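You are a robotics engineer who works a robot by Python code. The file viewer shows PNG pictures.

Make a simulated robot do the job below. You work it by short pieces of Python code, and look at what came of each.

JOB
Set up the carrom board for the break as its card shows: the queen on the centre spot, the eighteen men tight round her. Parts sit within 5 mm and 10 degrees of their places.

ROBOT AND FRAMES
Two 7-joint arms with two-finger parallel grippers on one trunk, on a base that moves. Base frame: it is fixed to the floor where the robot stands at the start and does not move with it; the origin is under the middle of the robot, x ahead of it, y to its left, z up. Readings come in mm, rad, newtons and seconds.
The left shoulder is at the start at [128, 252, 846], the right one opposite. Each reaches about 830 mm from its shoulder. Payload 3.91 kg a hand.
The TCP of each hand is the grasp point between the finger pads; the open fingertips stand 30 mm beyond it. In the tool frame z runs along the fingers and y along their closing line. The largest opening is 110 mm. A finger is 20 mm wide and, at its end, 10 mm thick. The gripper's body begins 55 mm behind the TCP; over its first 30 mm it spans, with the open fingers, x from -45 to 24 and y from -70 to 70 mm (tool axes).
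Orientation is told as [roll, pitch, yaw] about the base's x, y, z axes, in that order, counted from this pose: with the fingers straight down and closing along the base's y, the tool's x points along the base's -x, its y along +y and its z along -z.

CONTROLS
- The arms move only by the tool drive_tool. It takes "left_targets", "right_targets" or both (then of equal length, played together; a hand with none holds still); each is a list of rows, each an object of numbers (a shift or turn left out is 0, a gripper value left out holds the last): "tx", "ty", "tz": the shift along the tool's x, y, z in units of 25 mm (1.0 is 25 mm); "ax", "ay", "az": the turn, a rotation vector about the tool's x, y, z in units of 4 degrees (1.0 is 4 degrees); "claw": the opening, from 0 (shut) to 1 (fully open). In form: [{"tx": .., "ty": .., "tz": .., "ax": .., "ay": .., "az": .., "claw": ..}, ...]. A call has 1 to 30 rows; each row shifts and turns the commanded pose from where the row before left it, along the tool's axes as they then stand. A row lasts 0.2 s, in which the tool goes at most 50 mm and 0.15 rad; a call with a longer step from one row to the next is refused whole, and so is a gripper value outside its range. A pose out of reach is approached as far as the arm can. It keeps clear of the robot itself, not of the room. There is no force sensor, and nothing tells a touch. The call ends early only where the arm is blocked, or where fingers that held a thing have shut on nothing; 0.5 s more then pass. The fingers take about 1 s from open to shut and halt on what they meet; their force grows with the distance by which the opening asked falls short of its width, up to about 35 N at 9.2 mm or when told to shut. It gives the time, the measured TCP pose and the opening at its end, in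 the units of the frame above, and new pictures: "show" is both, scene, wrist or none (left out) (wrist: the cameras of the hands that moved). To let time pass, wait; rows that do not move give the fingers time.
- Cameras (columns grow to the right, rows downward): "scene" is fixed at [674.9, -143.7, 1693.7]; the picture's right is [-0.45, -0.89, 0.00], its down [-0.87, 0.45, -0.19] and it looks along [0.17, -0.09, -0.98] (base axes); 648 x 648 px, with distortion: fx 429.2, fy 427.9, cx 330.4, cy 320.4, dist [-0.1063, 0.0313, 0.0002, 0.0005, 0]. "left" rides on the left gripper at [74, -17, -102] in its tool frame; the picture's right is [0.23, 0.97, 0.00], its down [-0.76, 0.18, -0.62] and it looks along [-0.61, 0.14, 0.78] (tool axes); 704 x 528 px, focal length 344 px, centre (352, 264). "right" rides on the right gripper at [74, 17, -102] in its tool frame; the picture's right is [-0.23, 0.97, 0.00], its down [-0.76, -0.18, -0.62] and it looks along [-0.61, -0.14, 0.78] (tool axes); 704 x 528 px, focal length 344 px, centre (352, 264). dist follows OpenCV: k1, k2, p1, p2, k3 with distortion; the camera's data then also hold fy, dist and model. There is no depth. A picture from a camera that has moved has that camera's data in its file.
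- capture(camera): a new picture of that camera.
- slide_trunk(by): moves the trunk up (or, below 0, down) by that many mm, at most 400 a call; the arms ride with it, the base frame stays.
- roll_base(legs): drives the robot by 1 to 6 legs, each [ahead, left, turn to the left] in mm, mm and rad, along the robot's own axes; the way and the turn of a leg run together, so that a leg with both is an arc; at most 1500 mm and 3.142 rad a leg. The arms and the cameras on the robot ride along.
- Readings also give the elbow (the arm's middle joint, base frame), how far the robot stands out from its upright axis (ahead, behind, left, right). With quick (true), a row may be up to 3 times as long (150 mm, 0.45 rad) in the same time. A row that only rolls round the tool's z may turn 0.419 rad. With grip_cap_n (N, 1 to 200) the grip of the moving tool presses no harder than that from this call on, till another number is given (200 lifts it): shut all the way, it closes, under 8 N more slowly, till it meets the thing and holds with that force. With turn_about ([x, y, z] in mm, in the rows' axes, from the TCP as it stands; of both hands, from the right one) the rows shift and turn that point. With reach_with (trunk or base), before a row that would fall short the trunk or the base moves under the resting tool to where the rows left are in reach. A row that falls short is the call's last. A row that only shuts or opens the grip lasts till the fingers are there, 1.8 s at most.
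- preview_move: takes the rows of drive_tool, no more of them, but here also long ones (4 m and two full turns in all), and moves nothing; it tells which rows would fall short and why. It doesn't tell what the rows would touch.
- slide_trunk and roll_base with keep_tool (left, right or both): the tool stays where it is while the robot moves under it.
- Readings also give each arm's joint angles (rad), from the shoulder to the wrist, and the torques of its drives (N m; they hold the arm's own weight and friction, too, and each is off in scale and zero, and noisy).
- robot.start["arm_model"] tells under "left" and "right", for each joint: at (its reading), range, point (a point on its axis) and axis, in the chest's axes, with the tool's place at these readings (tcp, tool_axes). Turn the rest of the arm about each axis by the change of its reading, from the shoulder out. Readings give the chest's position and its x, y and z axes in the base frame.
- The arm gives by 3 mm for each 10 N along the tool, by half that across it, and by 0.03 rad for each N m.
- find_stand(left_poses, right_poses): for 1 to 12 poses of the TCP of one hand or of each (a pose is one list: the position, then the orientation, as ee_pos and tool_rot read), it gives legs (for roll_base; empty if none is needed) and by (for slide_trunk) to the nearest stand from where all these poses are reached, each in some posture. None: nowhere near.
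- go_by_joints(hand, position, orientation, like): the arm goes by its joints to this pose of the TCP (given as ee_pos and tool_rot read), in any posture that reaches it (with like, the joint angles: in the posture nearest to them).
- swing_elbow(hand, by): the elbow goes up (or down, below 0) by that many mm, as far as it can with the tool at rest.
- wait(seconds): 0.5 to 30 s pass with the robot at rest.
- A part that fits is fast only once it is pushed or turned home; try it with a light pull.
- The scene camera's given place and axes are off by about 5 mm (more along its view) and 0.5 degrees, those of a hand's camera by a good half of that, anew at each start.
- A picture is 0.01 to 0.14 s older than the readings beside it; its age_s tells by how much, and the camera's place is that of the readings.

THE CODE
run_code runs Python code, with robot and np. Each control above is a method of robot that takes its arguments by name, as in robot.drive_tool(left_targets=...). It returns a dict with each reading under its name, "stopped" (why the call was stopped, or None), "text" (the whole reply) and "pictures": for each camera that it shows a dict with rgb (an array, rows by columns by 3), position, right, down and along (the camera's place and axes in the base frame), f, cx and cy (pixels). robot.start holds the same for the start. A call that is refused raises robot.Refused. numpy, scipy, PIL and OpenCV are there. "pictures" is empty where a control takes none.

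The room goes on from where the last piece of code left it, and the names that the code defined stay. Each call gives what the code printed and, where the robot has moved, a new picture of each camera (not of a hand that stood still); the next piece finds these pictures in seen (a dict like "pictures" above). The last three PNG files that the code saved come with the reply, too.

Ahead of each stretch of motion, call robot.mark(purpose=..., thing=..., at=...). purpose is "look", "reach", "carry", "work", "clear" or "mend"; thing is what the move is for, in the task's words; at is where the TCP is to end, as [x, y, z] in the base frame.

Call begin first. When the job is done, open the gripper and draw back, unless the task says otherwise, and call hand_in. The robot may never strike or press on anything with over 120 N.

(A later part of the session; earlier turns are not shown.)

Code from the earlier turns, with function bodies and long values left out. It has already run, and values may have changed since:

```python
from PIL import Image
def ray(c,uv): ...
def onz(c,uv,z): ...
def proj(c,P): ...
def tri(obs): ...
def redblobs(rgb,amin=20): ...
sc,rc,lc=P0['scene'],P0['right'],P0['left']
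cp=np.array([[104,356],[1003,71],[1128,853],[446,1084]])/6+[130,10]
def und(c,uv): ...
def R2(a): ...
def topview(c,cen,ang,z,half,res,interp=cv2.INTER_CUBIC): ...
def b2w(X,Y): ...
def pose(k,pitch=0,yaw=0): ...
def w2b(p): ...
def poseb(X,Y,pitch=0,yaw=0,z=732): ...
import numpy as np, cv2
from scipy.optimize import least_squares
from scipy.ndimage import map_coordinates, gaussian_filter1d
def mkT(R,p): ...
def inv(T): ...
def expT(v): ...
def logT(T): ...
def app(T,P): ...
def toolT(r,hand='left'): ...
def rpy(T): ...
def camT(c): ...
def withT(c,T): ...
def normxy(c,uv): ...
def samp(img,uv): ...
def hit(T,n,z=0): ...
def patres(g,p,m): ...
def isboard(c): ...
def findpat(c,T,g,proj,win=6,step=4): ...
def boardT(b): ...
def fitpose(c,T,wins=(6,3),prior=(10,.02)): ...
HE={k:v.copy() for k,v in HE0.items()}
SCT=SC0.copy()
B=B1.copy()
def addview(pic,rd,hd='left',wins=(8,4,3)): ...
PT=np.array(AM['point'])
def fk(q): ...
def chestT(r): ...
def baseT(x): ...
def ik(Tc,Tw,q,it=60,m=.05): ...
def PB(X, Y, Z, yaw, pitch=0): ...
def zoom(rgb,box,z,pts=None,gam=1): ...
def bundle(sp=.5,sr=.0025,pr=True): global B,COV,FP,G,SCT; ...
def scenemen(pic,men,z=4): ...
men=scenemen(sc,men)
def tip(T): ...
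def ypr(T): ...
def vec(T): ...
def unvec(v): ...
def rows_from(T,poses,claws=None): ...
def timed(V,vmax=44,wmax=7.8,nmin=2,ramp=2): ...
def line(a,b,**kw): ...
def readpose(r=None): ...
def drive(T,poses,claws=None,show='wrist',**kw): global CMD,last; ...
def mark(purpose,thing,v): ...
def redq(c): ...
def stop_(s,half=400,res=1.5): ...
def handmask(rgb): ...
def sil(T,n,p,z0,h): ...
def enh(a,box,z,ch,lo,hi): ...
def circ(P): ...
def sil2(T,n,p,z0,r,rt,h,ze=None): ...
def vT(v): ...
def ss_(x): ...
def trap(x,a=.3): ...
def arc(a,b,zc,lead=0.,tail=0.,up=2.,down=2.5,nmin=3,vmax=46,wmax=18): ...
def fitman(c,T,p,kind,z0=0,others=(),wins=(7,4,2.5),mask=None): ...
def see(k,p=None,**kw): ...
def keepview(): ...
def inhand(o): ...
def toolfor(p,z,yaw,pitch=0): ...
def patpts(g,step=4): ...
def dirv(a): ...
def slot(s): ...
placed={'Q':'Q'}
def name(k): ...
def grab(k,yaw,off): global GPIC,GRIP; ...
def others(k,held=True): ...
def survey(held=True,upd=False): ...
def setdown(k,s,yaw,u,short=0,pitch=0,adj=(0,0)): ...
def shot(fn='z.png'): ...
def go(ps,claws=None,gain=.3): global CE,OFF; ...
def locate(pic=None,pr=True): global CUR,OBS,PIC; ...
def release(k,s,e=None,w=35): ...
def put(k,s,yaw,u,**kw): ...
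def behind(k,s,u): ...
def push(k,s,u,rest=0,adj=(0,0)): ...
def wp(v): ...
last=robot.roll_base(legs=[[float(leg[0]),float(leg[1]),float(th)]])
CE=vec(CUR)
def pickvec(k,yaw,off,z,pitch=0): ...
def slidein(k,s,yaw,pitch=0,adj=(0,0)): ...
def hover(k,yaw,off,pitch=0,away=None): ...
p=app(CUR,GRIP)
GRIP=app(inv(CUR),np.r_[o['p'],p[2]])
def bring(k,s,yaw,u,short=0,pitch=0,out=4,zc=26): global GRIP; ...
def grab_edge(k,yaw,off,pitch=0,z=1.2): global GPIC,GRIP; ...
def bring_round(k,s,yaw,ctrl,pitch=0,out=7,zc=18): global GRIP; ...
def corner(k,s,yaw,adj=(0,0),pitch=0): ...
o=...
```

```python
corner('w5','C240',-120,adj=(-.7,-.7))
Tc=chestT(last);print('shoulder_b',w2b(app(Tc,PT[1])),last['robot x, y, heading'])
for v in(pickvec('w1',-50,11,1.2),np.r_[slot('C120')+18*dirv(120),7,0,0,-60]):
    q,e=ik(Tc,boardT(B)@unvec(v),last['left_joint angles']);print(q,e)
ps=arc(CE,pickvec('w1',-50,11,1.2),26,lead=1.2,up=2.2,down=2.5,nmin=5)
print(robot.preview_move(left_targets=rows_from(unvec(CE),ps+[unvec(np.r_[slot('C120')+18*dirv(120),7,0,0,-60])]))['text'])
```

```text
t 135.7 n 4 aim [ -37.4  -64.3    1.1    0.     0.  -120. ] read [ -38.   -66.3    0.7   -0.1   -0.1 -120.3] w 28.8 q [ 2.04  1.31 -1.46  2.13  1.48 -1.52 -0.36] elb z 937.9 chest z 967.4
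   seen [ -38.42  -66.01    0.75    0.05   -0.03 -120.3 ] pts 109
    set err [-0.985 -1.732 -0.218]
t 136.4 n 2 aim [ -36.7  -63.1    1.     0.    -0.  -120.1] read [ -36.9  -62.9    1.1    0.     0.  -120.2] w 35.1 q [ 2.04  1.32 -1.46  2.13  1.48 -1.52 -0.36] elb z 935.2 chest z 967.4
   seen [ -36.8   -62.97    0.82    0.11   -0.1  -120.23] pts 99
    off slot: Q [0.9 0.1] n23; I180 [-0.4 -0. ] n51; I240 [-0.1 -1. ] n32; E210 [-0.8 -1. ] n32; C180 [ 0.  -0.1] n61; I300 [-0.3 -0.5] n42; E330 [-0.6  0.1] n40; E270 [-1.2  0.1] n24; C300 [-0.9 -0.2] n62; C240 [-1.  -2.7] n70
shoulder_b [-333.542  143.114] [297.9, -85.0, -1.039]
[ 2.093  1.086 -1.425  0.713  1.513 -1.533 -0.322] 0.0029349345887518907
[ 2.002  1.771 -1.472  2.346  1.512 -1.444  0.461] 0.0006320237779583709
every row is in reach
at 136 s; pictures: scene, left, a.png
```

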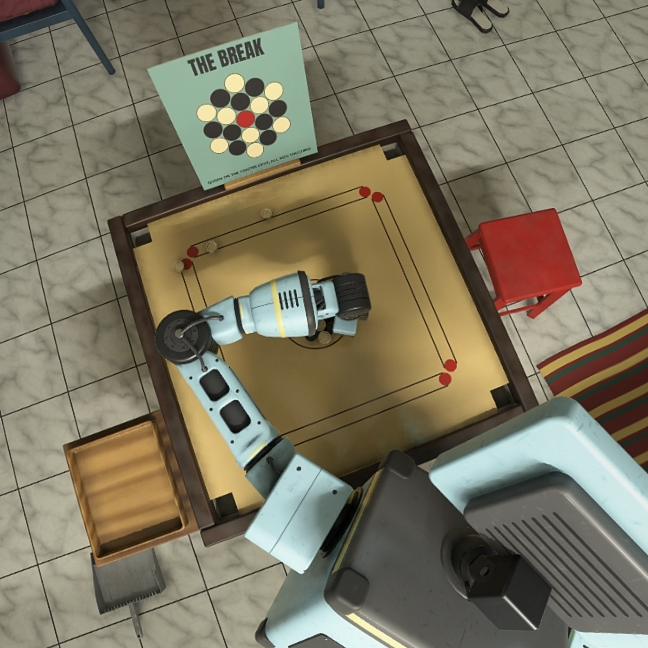

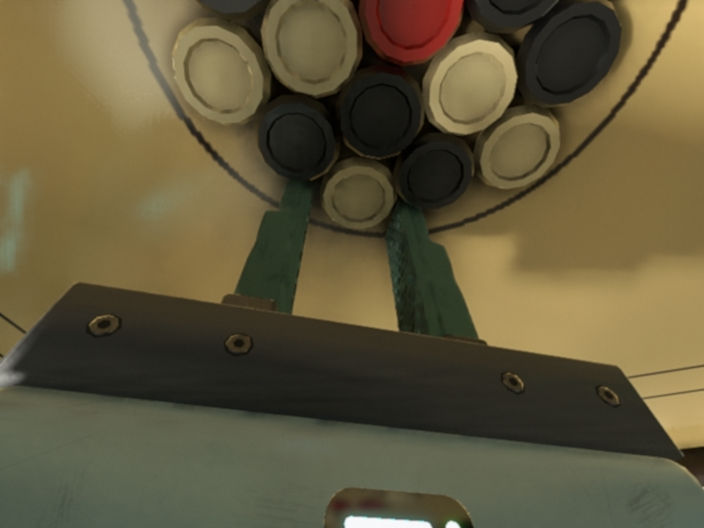

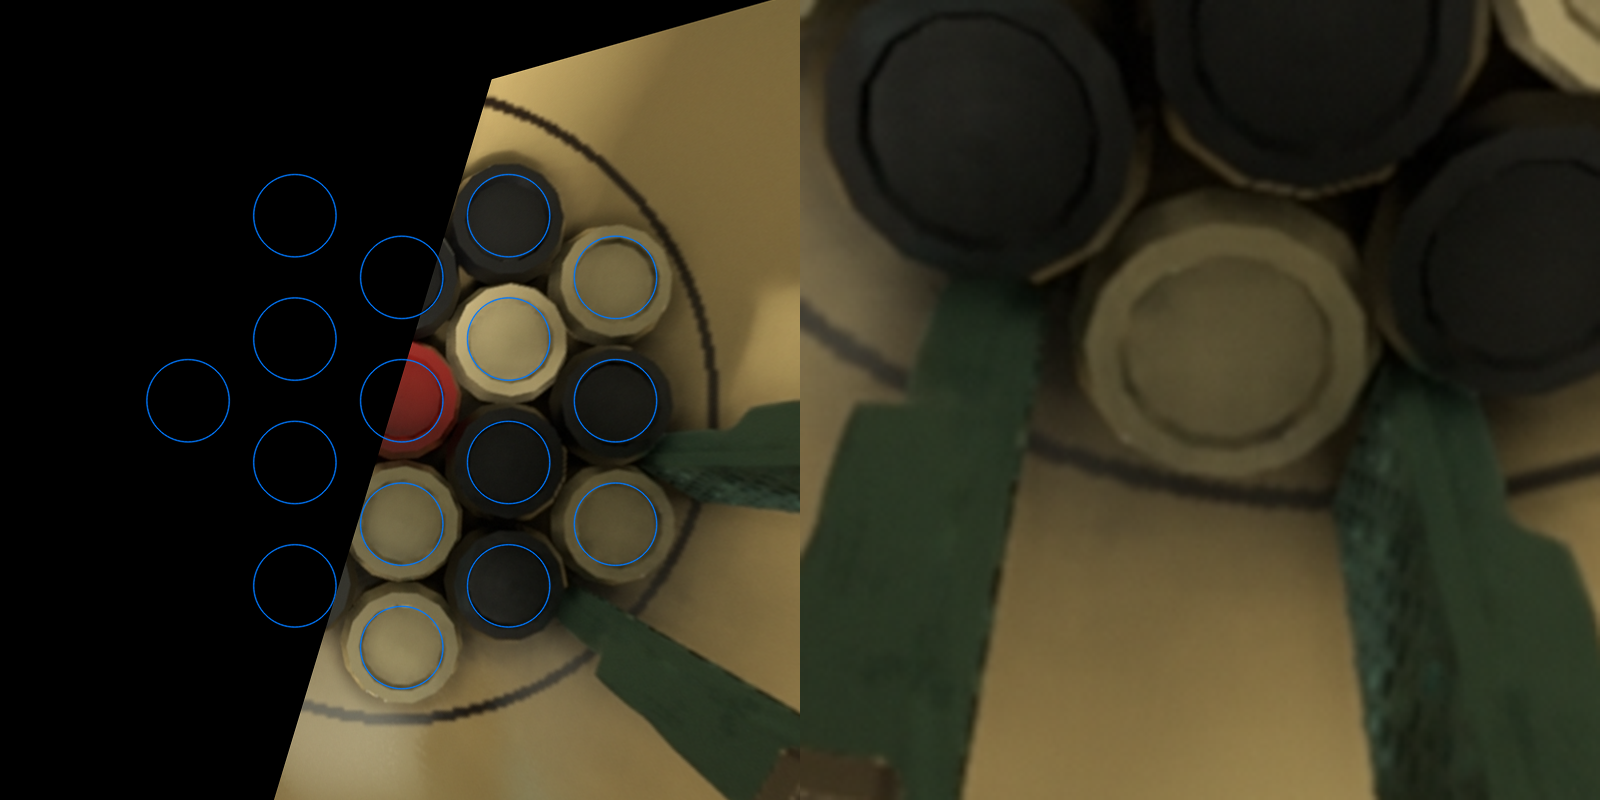

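```python
def ringfit(c,T,p,mask=None,r0=10.4,z=7.9,w=2.2):
    cc=withT(c,T);img=np.log(c['rgb'].astype(float).sum(2)+10);p=np.array(p,float);th=np.arange(84)*np.pi/42;N=np.c_[np.cos(th),np.sin(th)]
    for w in(w,1.2,.9):
        rr=np.arange(r0-w-1.5,r0+w+1.51,.1);P=p+N[:,None]*rr[None,:,None];uv=proj(cc,np.c_[P.reshape(-1,2),np.full(P.size//2,z)]).reshape(*P.shape)
        y=gaussian_filter1d(samp(img,uv),2.5,axis=1);d=np.minimum(y[:,5:-25],y[:,25:-5])-y[:,15:-15];j=d.argmax(1);i=np.arange(len(th));e=uv[i,j+15]
        ok=(d[i,j]>.015)&(j>0)&(j<d.shape[1]-1)&(e[:,0]>4)&(e[:,0]<700)&(e[:,1]>4)&(e[:,1]<520)
        if mask is not None: ok&=mask[np.clip(e[:,1].astype(int),0,527),np.clip(e[:,0].astype(int),0,703)]==0
        if ok.sum()<20: return None
        E=P[i,j+15][ok];s=least_squares(lambda x:np.r_[(np.hypot(*(E-x[:2]).T)-x[2])/.2,(x[2]-r0)/.1],[*p,r0],loss='cauchy');p=s.x[:2]
    return dict(p=p,r=s.x[2],n=int((abs(s.fun[:-1])<2).sum()))
def avgpic(n=4):
    cs=[robot.capture(camera='left')['pictures']['left'] for i in range(n)];c=dict(cs[-1]);c['rgb']=np.mean([x['rgb'] for x in cs],0);return c
def survey2(c=None,upd=True):
    c=c or avgpic();mask=handmask(c['rgb']);out={}
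    for j,s in placed.items():
        o=ringfit(c,CUR@HE['left'],(men[j]+slot(s))/2,mask)
        if o and o['n']>32: out[s]=o;men[j]=o['p'] if upd else men[j]
    print('    ring:','; '.join(f"{s} {(o['p']-slot(s)).round(1)} r{o['r']:.1f} n{o['n']}" for s,o in out.items()))
    ks=list(out);print('    dist:','; '.join(f"{a}-{b} {np.linalg.norm(out[a]['p']-out[b]['p']):.1f}" for i,a in enumerate(ks) for b in ks[i+1:] if np.linalg.norm(slot(a)-slot(b))<35));return out
c=avgpic();survey2(c)
o=see('w5',slot('C240')+[-.7,-1.2],others=others('w5',False),wins=(4,2.5))
Image.fromarray(zoom(c['rgb'].round().astype(np.uint8),(252,60,482,250),6,[((0,0,255),o['E'])],gam=.5)).save('z.png')
```

```text
ring: Q [0.9 0.2] r10.2 n40; I180 [ 0.5 -0.3] r10.1 n65; I240 [-0.1 -0.2] r10.2 n81; E210 [0.1 0. ] r10.2 n37; C180 [ 0.1 -0.2] r10.1 n61; I300 [-0.4 -0.4] r10.1 n69; E330 [-1.   0.2] r10.1 n69; E270 [-0.8 -0.4] r10.2 n56; C300 [-0.8 -0.2] r10.0 n65; C240 [-0.3 -0.9] r10.0 n66
    dist: Q-I180 31.2; Q-I240 31.7; Q-I300 30.8; I180-I240 30.5; I180-E210 30.8; I180-C180 31.2; I240-E210 30.7; I240-I300 30.5; I240-E270 30.7; I240-C240 31.6; E210-C180 30.7; E210-C240 31.5; I300-E330 30.3; I300-E270 31.0; I300-C300 30.5; E330-C300 31.1; E270-C300 30.8; E270-C240 30.4
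    w5 (array([-31.48, -54.84]), 'dr', np.float64(0.38), 'n', 55, 56, 'med', np.float64(0.12))
at 136 s; pictures: z.png
```

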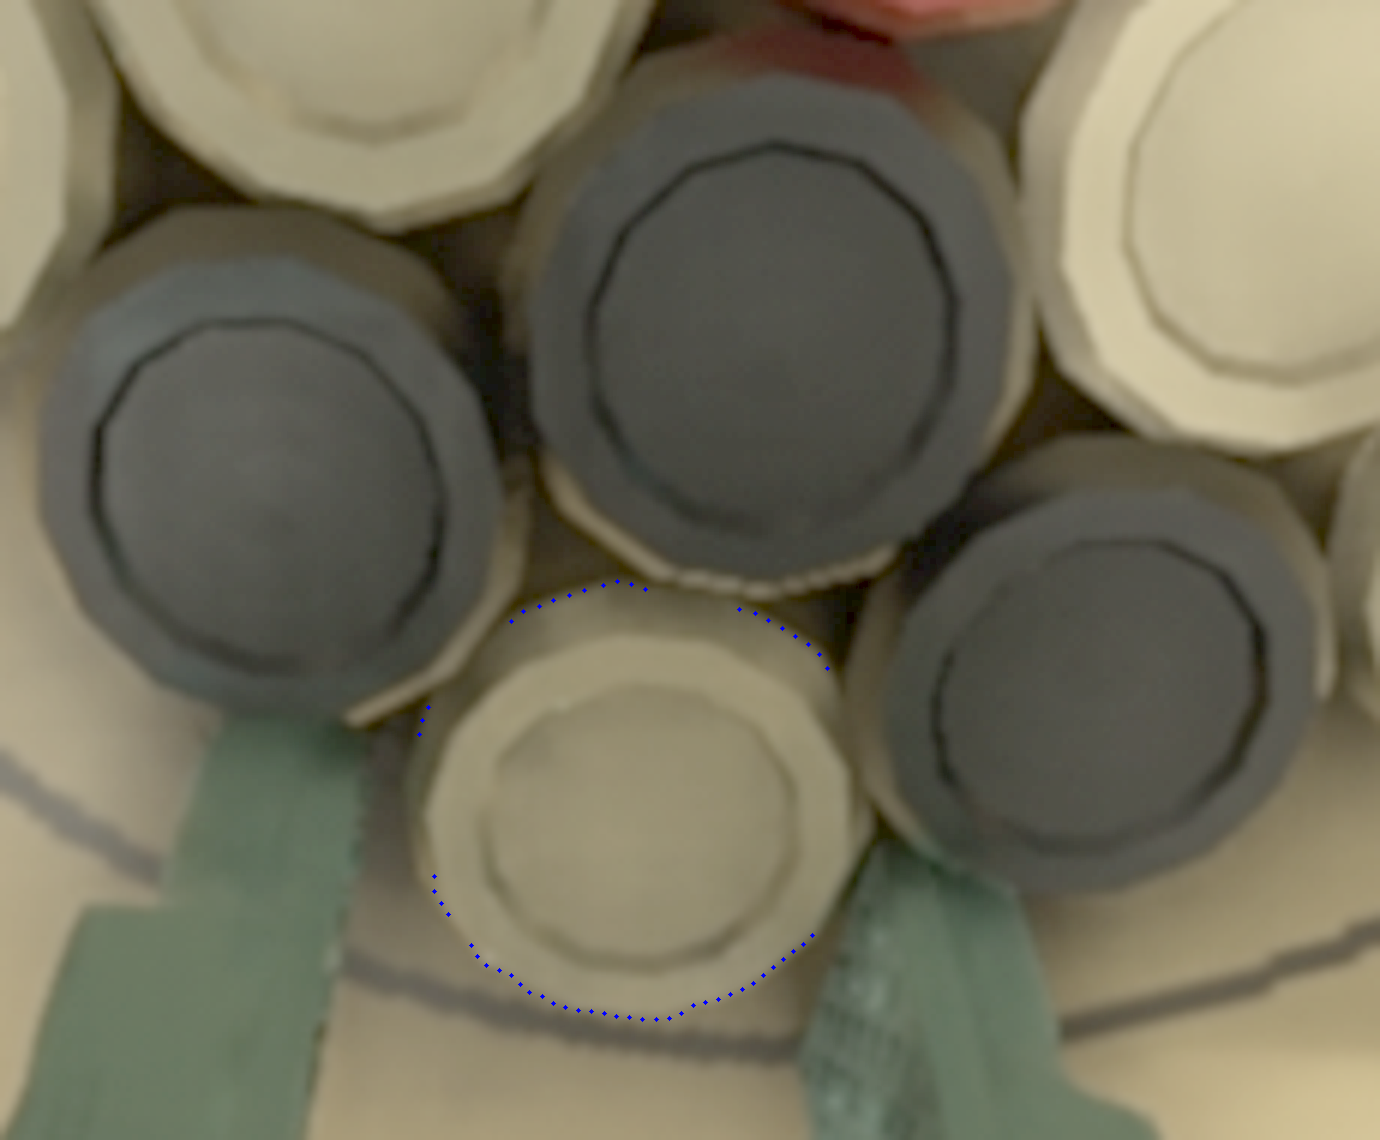

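```python
cs=withT(sc,inv(boardT(B))@SCT)
def cardpts(x):
    X,Y,w,L,t=x;Z=30;u=np.array([np.sin(t),0,np.cos(t)])*L
    return np.array([[X,Y+w,Z]+u,[X,Y-w,Z]+u,[X,Y-w,Z],[X,Y+w,Z]])
s=least_squares(lambda x:(proj(cs,cardpts(x))-cp).ravel(),[390,0,150,300,.3]);print('card',s.x,abs(s.fun).max())
assert s.x[0]+55*np.tan(s.x[4])>380
hover('w1',-60,11,away=240);grab_edge('w1',-60,11);bring_round('w1','C120',-60,(110,55),zc=24)
```

```text
card [385.618  -0.574 150.84  319.633   0.328] 0.22485801296731012
t 139.4 n 13 aim [277.9  33.5  15.    0.    0.  -60. ] read [279.5  34.2  13.7   0.1  -0.2 -60. ] w 52.3 q [ 2.12  1.09 -1.42  0.71  1.5  -1.56 -0.5 ] elb z 938.2 chest z 965.5
   seen [278.3   34.16  13.98   0.09  -0.25 -59.84] pts 94
    w1 (array([282.51,  23.88]), 'dr', np.float64(0.25), 'n', 59, 63, 'med', np.float64(0.12))
t 140.2 n 3 aim [277.   33.4   1.2   0.    0.  -60. ] read [276.8  34.8   1.    0.1  -0.2 -59.9] w 39.8 q [ 2.09  1.09 -1.41  0.72  1.51 -1.53 -0.49] elb z 931.1 chest z 965.5
   seen [277.06  34.78   1.78   0.12  -0.23 -59.88] pts 83
    w1 (array([282.54,  24.49]), 'dr', np.float64(0.22), 'n', 53, 58, 'med', np.float64(0.15))
    offset err 0.65 0.58
t 140.7 n 1 aim [277.   33.8   1.4   0.   -0.1 -60. ] read [276.6  34.3   1.    0.1  -0.2 -60. ] w 28.6 q [ 2.09  1.09 -1.41  0.72  1.51 -1.53 -0.49] elb z 931.1 chest z 965.5
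   seen [277.12  34.24   0.76   0.11  -0.25 -59.9 ] pts 82
    w1 (array([282.44,  24.9 ]), 'dr', np.float64(0.04), 'n', 40, 40, 'med', np.float64(0.18))
    grip [-10.747  -0.086  30.807]
t 144.0 n 14 aim [-39.8  68.4   6.8   0.    0.  -60. ] read [-39.6  69.3   5.1  -0.1   0.  -60. ] w 28.6 q [ 2.03  1.77 -1.5   2.35  1.51 -1.45  0.46] elb z 965.7 chest z 967.4
   seen [-39.73  69.45   5.2   -0.08   0.01 -59.97] pts 92
    held at [-3.377  7.121] 4.3951978025472656
    w1 (array([-34.3 ,  59.91]), 'dr', np.float64(0.3), 'n', 63, 63, 'med', np.float64(0.11))
    off slot: I120 [ 1.2 -0.6] n25; E150 [0.5 1.8] n15; C180 [ 0.2 -0.6] n38
at 144 s; pictures: scene, left, g.png, z.png
```

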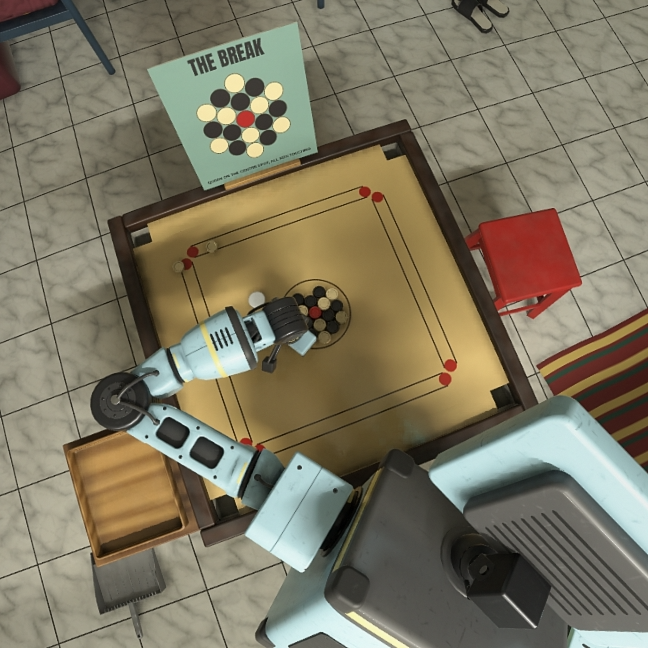

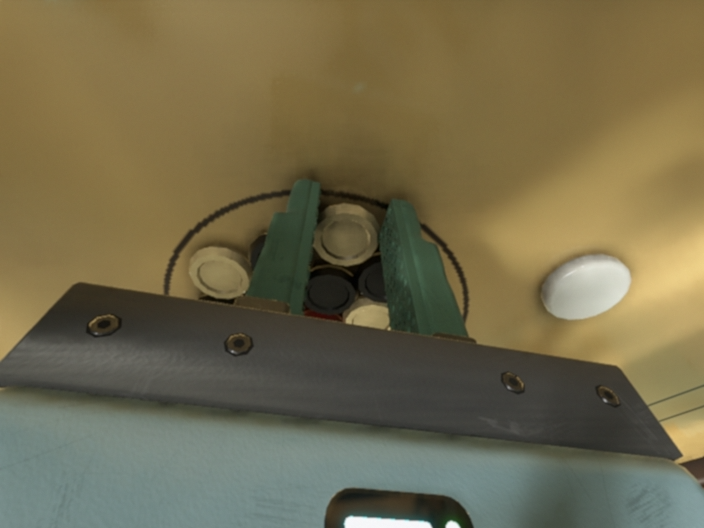

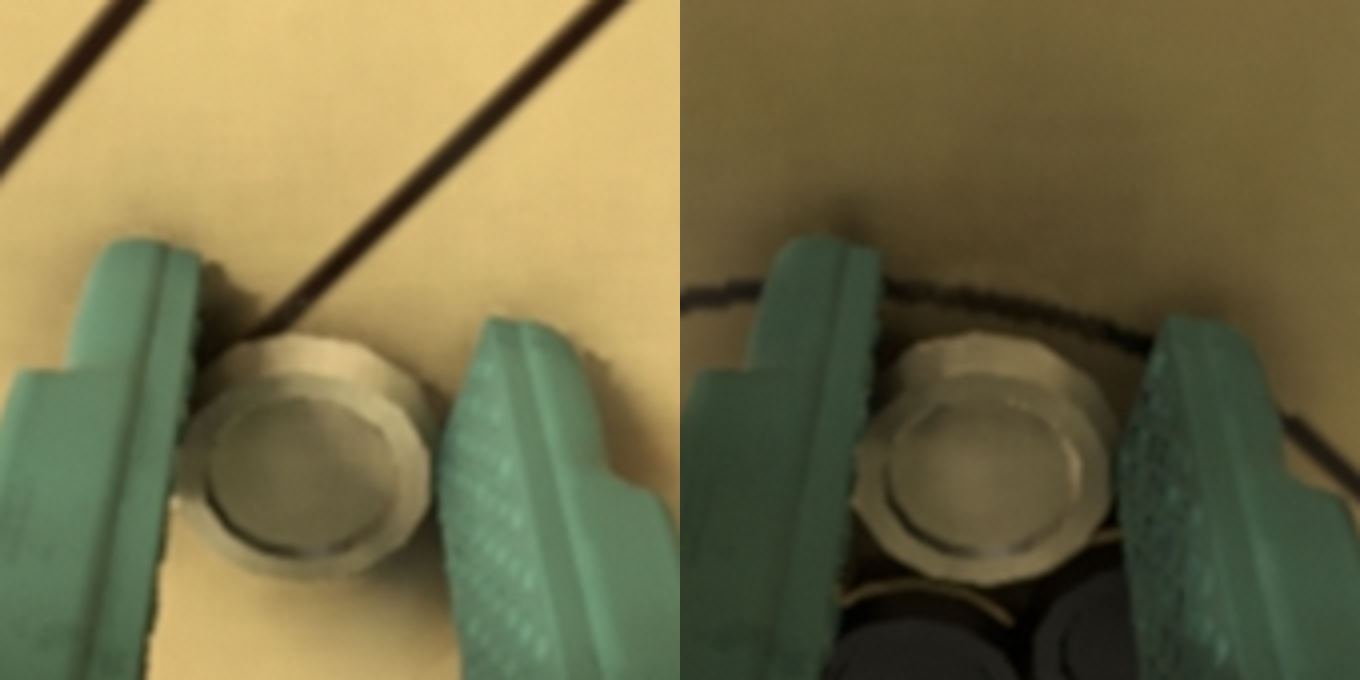

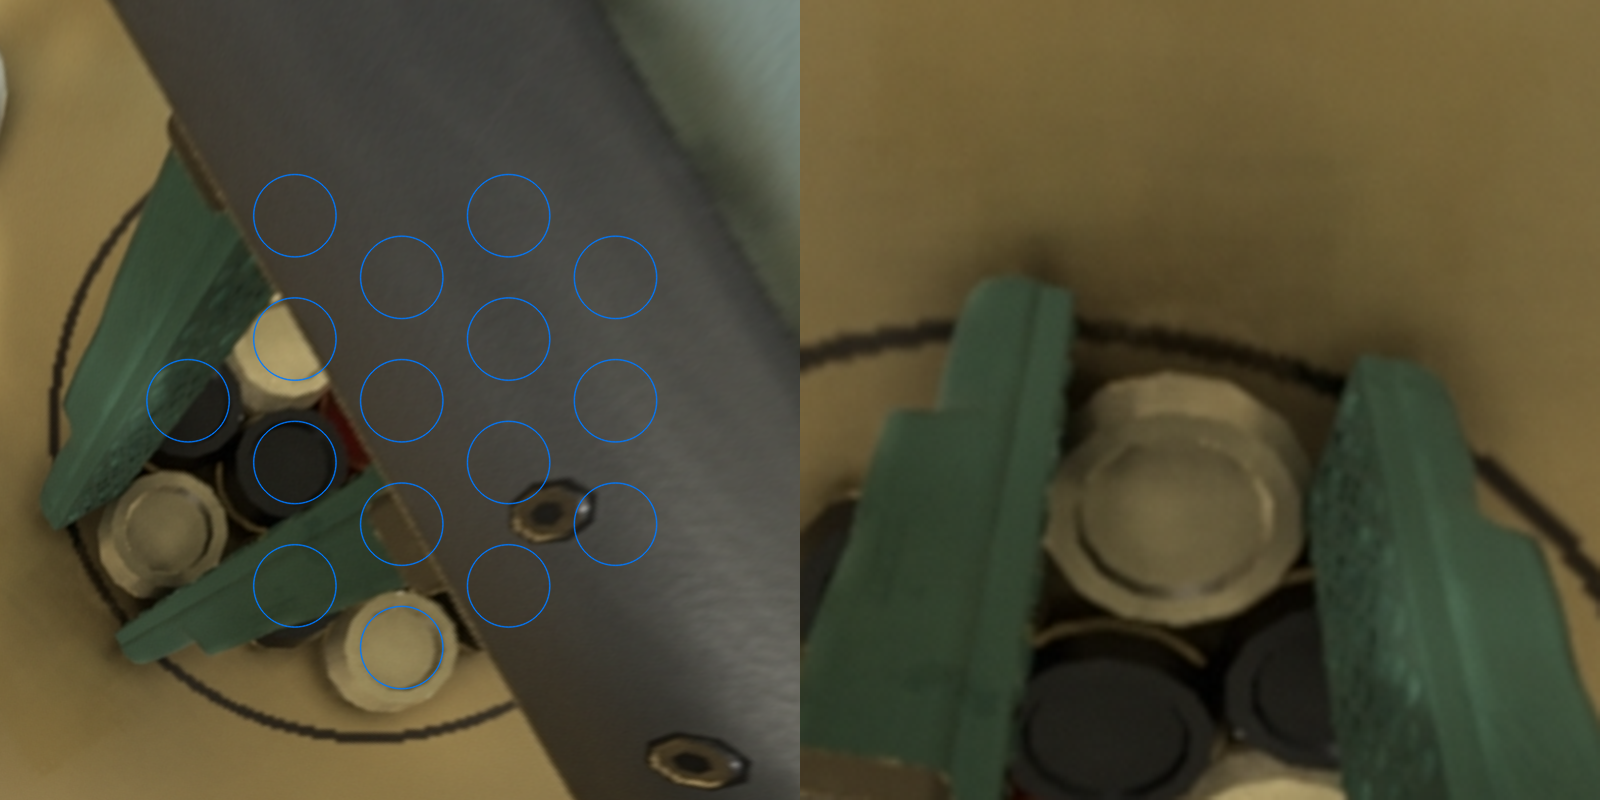

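```python
CE[2]-=.5
corner('w1','C120',-60,adj=(.1,-.3));survey2()
hover('w2',-30,-11,away=120);grab_edge('w2',-30,-11);bring_round('w2','C0',0,(160,70),zc=20);survey2();
```

```text
t 145.1 n 4 aim [-36.4  62.2   0.9   0.    0.  -60. ] read [-37.   61.2   0.2  -0.1   0.  -60. ] w 28.6 q [ 2.02  1.74 -1.5   2.33  1.5  -1.44  0.47] elb z 962.6 chest z 967.4
   seen [-37.62  62.34   0.89  -0.07   0.02 -59.95] pts 112
    set err [-1.236  0.123  0.076]
t 145.7 n 2 aim [-35.5  62.1   0.9  -0.    0.  -60. ] read [-35.8  61.    1.8  -0.1   0.  -60. ] w 34.7 q [ 2.02  1.74 -1.5   2.32  1.5  -1.44  0.47] elb z 961.0 chest z 967.4
   seen [-35.78  61.61   0.84  -0.08   0.03 -59.96] pts 110
    off slot: C180 [-0.4 -0.1] n40; C120 [ 0.3 -0.8] n40
    ring: I120 [-0.1  0.8] r10.1 n62; C180 [-0.2  0.2] r10.0 n43; C120 [ 0.  -0.8] r9.9 n38
    dist: I120-C120 29.4
t 148.6 n 12 aim [257.4 174.3  15.    0.    0.  -30. ] read [257.3 174.1  16.1   0.    0.  -30.3] w 51.5 q [ 2.02  1.45 -1.38  0.99  1.56 -1.54 -0.06] elb z 946.5 chest z 966.6
   seen [256.52 173.84  16.82   0.     0.   -30.29] pts 136
    w2 (array([247.94, 179.46]), 'dr', np.float64(0.33), 'n', 78, 88, 'med', np.float64(0.11))
t 149.5 n 3 aim [257.5 174.    1.2   0.    0.  -30. ] read [260.  172.7   1.8   0.1   0.  -30. ] w 39.7 q [ 1.99  1.44 -1.39  0.98  1.58 -1.5  -0.06] elb z 945.3 chest z 966.6
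   seen [258.39 173.67   2.58   0.15   0.04 -29.96] pts 118
    w2 (array([247.94, 179.36]), 'dr', np.float64(0.33), 'n', 80, 89, 'med', np.float64(0.09))
    offset err -0.9 1.38
t 150.1 n 2 aim [257.2 174.2   0.6   0.    0.  -30. ] read [257.9 174.5   1.6   0.1   0.1 -29.8] w 28.6 q [ 1.99  1.44 -1.4   0.98  1.58 -1.49 -0.06] elb z 943.7 chest z 966.7
   seen [258.29 174.08   1.33   0.18   0.09 -29.98] pts 119
    w2 (array([247.84, 180.  ]), 'dr', np.float64(0.38), 'n', 70, 73, 'med', np.float64(0.11))
    grip [12.007 -0.096 31.351]
t 152.8 n 12 aim [80.5 -0.4  7.4  0.   0.   0. ] read [80.8 -0.7  5.7  0.3  0.1 -0.2] w 28.6 q [ 2.05  1.45 -1.46  1.82  1.53 -1.51  1.29] elb z 944.0 chest z 966.9
   seen [80.75 -0.92  7.77  0.4   0.05 -0.17] pts 118
    held at [ 7.243 -0.523] 6.428829755001676
    w2 (array([68.73, -0.91]), 'dr', np.float64(0.42), 'n', 78, 78, 'med', np.float64(0.1))
    off slot: Q [-0.   0.6] n19; I60 [0.4 2.1] n48; I300 [ 0.1 -0.9] n24; I0 [-0. -0.] n29; E30 [0.5 0.2] n52; E330 [-1.  -0.1] n51; C300 [-0.8 -0.2] n36
    ring: I60 [-0.3  0.6] r10.0 n42; E90 [ 0.2 -0.8] r10.1 n36; I0 [ 0.3 -0.2] r10.1 n72; E30 [0.2 0.2] r10.1 n66; E330 [-0.7 -0. ] r10.1 n69; C300 [-0.8 -0.1] r10.1 n50
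    dist: I60-E90 29.4; I60-I0 31.9; I60-E30 31.3; I0-E30 31.1; I0-E330 30.2; E330-C300 31.0
at 153 s; pictures: scene, left, a.png, g.png, z.png
```

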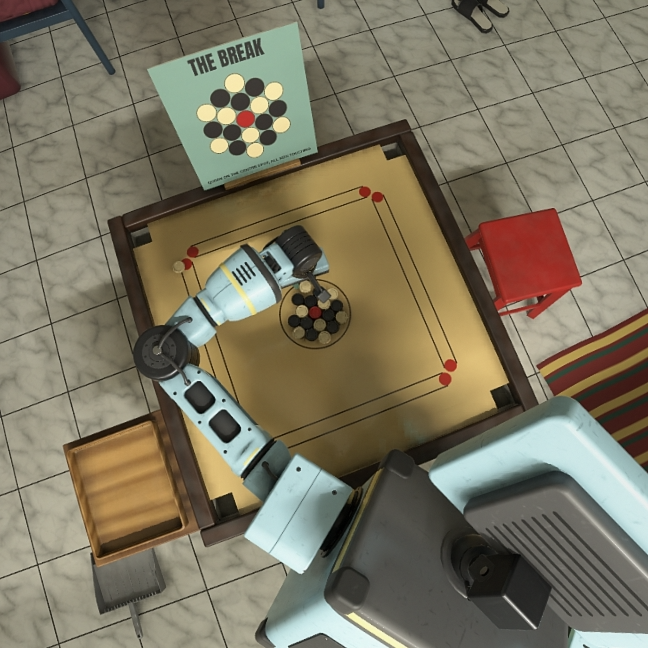

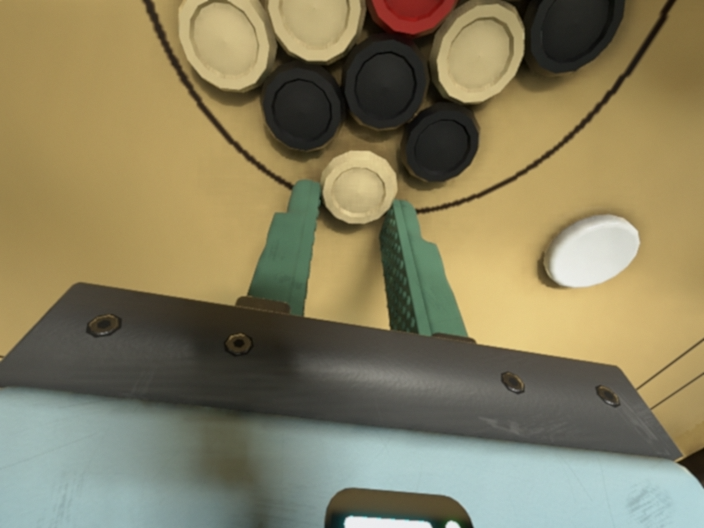

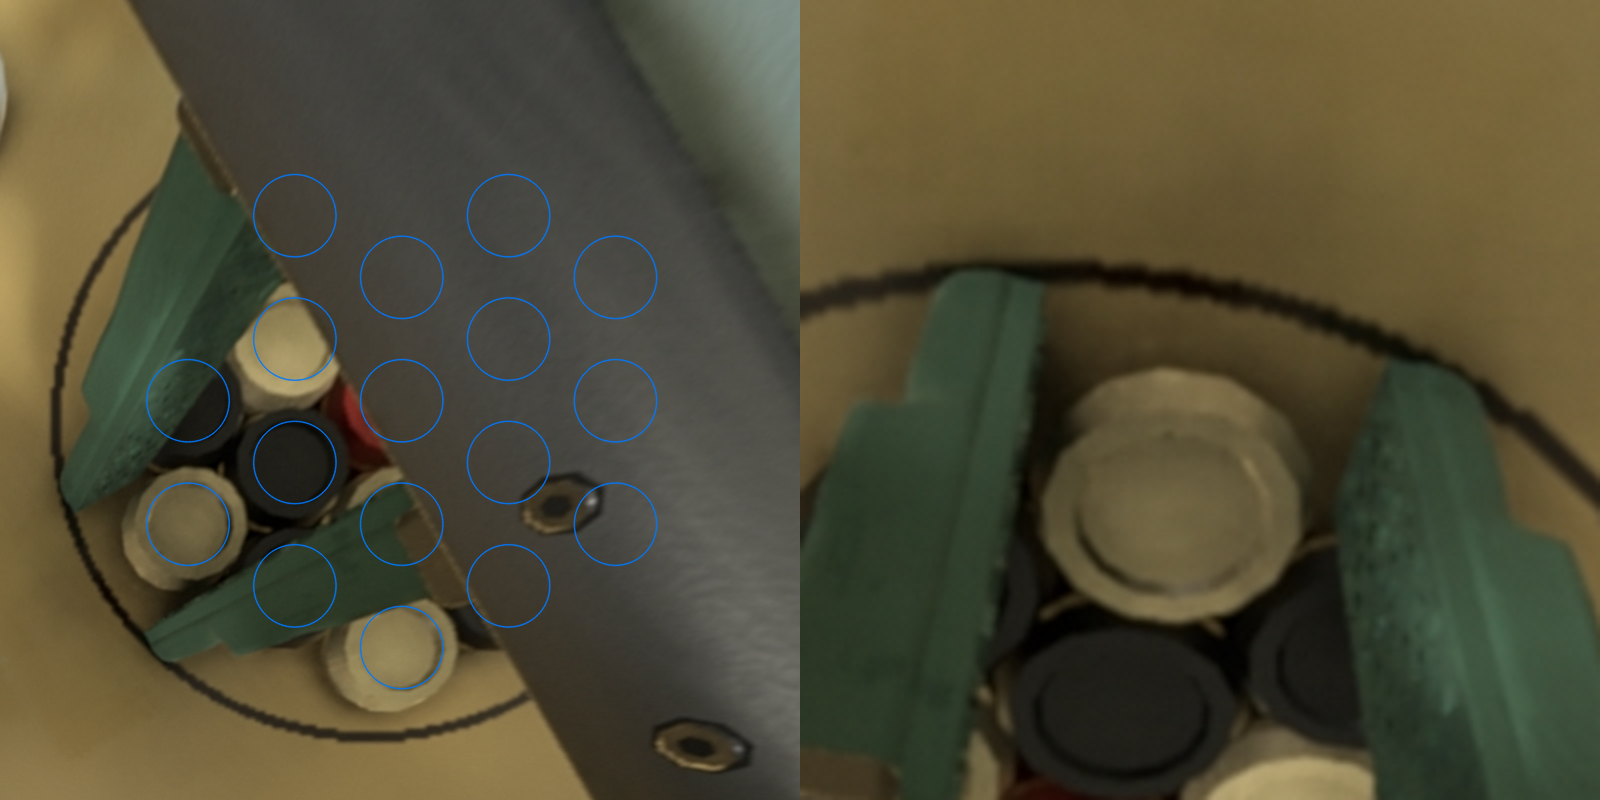

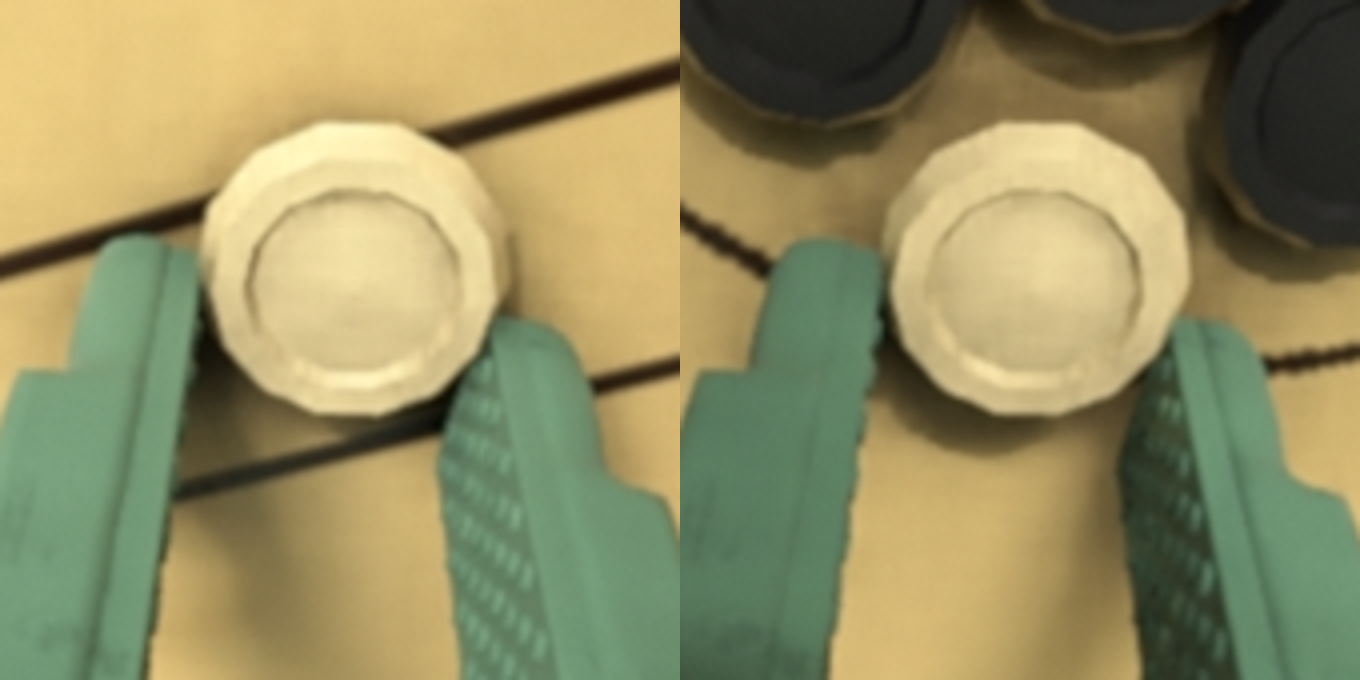

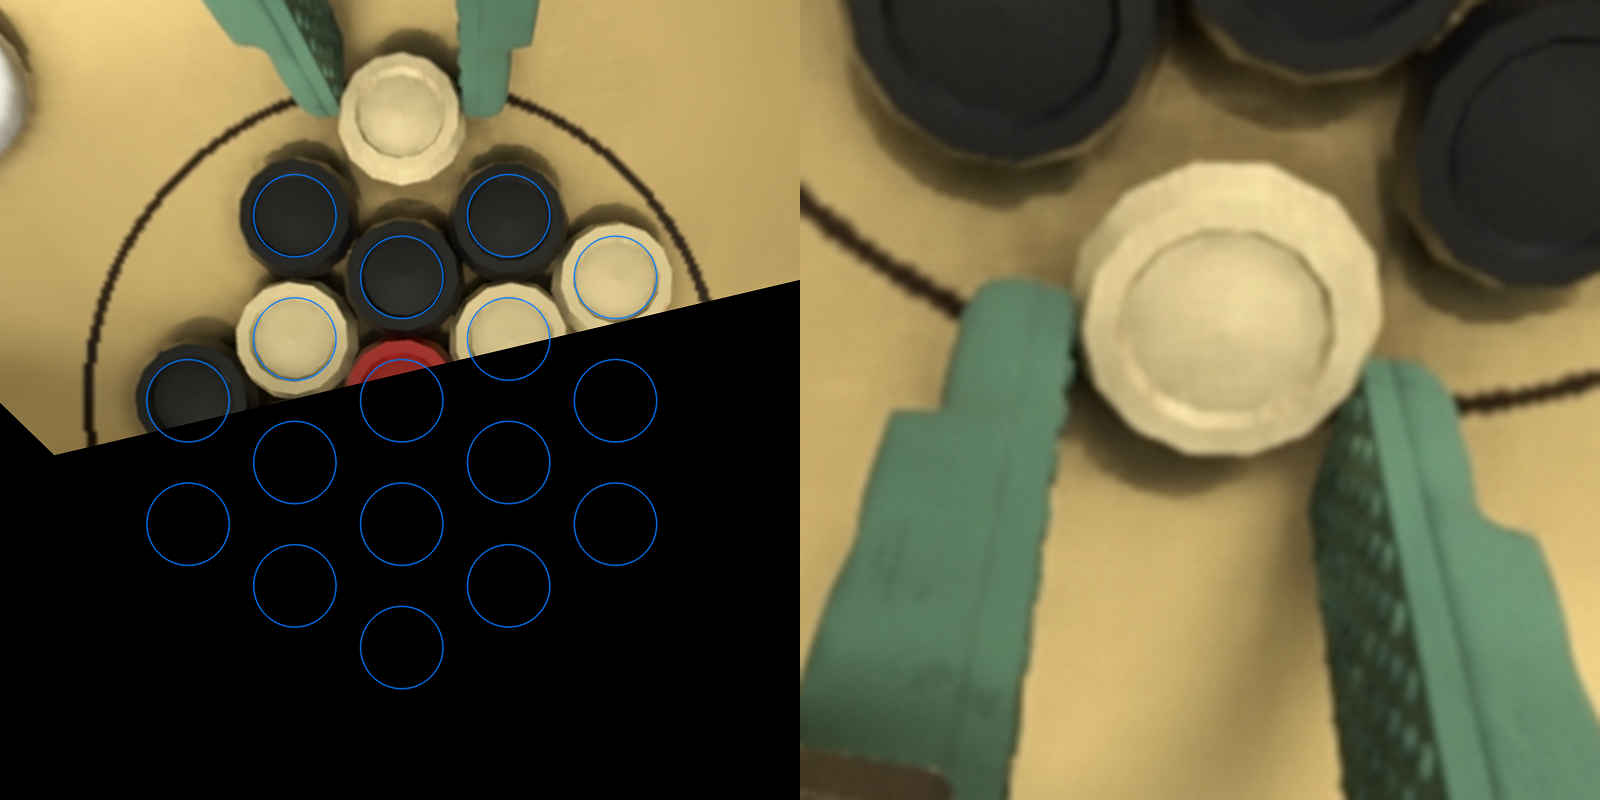

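```python
corner('w2','C0',0,adj=(-.1,-.3));survey2()
hover('w3',30,-10.8,away=0);grab_edge('w3',30,-10.8);bring_round('w3','C60',60,(145,168),zc=26);survey2();
```

```text
t 154.0 n 4 aim [73.4 -0.7  1.5  0.   0.   0. ] read [73.5 -1.3  1.4  0.1  0.   0. ] w 28.6 q [ 2.04  1.46 -1.46  1.85  1.53 -1.49  1.32] elb z 944.1 chest z 966.8
   seen [74.04 -1.04  0.88  0.02  0.06 -0.02] pts 122
    set err [ 0.617 -0.321 -0.459]
t 154.5 n 1 aim [73.6 -0.8  1.3  0.   0.  -0. ] read [73.4 -1.3  1.3  0.1  0.   0. ] w 34.5 q [ 2.04  1.46 -1.46  1.85  1.53 -1.49  1.32] elb z 944.1 chest z 966.9
   seen [73.38 -0.98  0.85  0.03  0.06 -0.01] pts 119
    off slot: Q [0.7 0. ] n18; I60 [-0.1  0.8] n57; E90 [0.2 0. ] n39; I300 [-0.1 -1.3] n33; I0 [-0.2 -0.3] n37; E30 [0.5 0.2] n49; E330 [-0.8 -0. ] n32; C300 [-0.9 -0.3] n62; C0 [-0.3 -0.7] n60
    ring: Q [ 0.6 -0. ] r10.1 n39; I60 [-0.1  0.6] r10.1 n59; E90 [ 0.3 -0.8] r10.1 n56; I300 [-0.5 -0.6] r10.0 n47; I0 [-0.3 -0.1] r10.1 n70; E30 [0.2 0.2] r10.1 n63; E330 [-0.8 -0. ] r10.1 n66; C300 [-1.  -0.1] r10.1 n61; C0 [-0.3 -0.7] r10.1 n54
    dist: Q-I60 31.1; Q-I300 30.8; Q-I0 29.9; I60-E90 29.5; I60-I0 31.3; I60-E30 31.1; I300-I0 31.4; I300-E330 30.5; I300-C300 30.2; I0-E30 31.4; I0-E330 30.6; I0-C0 30.9; E30-C0 31.4; E330-C300 31.0; E330-C0 30.5
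t 157.5 n 13 aim [237.1 278.6  15.    0.    0.   30. ] read [236.7 278.6  15.5  -0.1   0.1  29.8] w 52.4 q [ 2.01  1.65 -1.46  1.02  1.64 -1.49  0.82] elb z 957.8 chest z 965.9
   seen [237.16 278.17  15.33  -0.09   0.02  29.83] pts 88
    w3 (array([227.53, 271.95]), 'dr', np.float64(0.36), 'n', 88, 93, 'med', np.float64(0.09))
t 158.4 n 3 aim [236.9 277.3   1.2   0.    0.   30. ] read [235.9 276.9   1.7   0.    0.2  29.8] w 40.3 q [ 1.99  1.65 -1.48  1.02  1.67 -1.44  0.82] elb z 956.3 chest z 965.8
   seen [237.11 278.02   2.17  -0.01   0.11  29.83] pts 83
    w3 (array([227.46, 271.93]), 'dr', np.float64(0.32), 'n', 89, 93, 'med', np.float64(0.1))
    offset err -0.6 0.97
t 159.2 n 1 aim [237.  277.6   1.5  -0.    0.   30. ] read [235.8 276.8   1.7   0.1   0.1  29.9] w 28.6 q [ 1.99  1.65 -1.48  1.02  1.67 -1.44  0.82] elb z 956.3 chest z 965.8
   seen [236.92 277.65   1.11   0.06   0.01  29.85] pts 84
    w3 (array([227.34, 272.35]), 'dr', np.float64(0.41), 'n', 74, 74, 'med', np.float64(0.09))
    grip [10.951  0.166 31.11 ]
t 162.3 n 13 aim [39.8 68.4  7.1  0.   0.  60. ] read [40.3 65.8  5.6  0.   0.3 60. ] w 28.6 q [ 2.04  1.7  -1.49  2.05  1.54 -1.45  2.34] elb z 961.7 chest z 966.9
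   seen [40.96 66.61  5.42  0.01  0.2  59.94] pts 105
    held at [4.682 4.228] 4.349068918091991
    w3 (array([35.24, 57.17]), 'dr', np.float64(0.36), 'n', 71, 71, 'med', np.float64(0.09))
    off slot: Q [1.  0.3] n18; I60 [-0.2  0.7] n46; E150 [ 0.5 -0.5] n29; E90 [-0.   0.6] n43; I0 [-0.9  0.3] n19; E30 [0.3 0.1] n51; C120 [ 0.5 -1. ] n51; C0 [-0.4 -0.7] n45
    ring: I120 [0.4 0.1] r10.1 n84; I60 [-0.   0.7] r10.1 n55; E150 [ 0.9 -0.5] r10.1 n57; E90 [ 0.3 -0.6] r10.1 n82; I0 [-0.3  0. ] r10.2 n53; E30 [0.2 0.3] r10.2 n66; C120 [ 0.4 -0.9] r10.0 n74; C0 [-0.4 -0.7] r10.1 n55
    dist: I120-I60 30.4; I120-E150 30.4; I120-E90 30.1; I120-C120 29.9; I60-E90 29.5; I60-I0 31.3; I60-E30 31.0; E150-C120 30.2; E90-C120 30.7; I0-E30 31.3; I0-C0 30.7; E30-C0 31.4
at 162 s; pictures: scene, left, a.png, g.png, z.png
```

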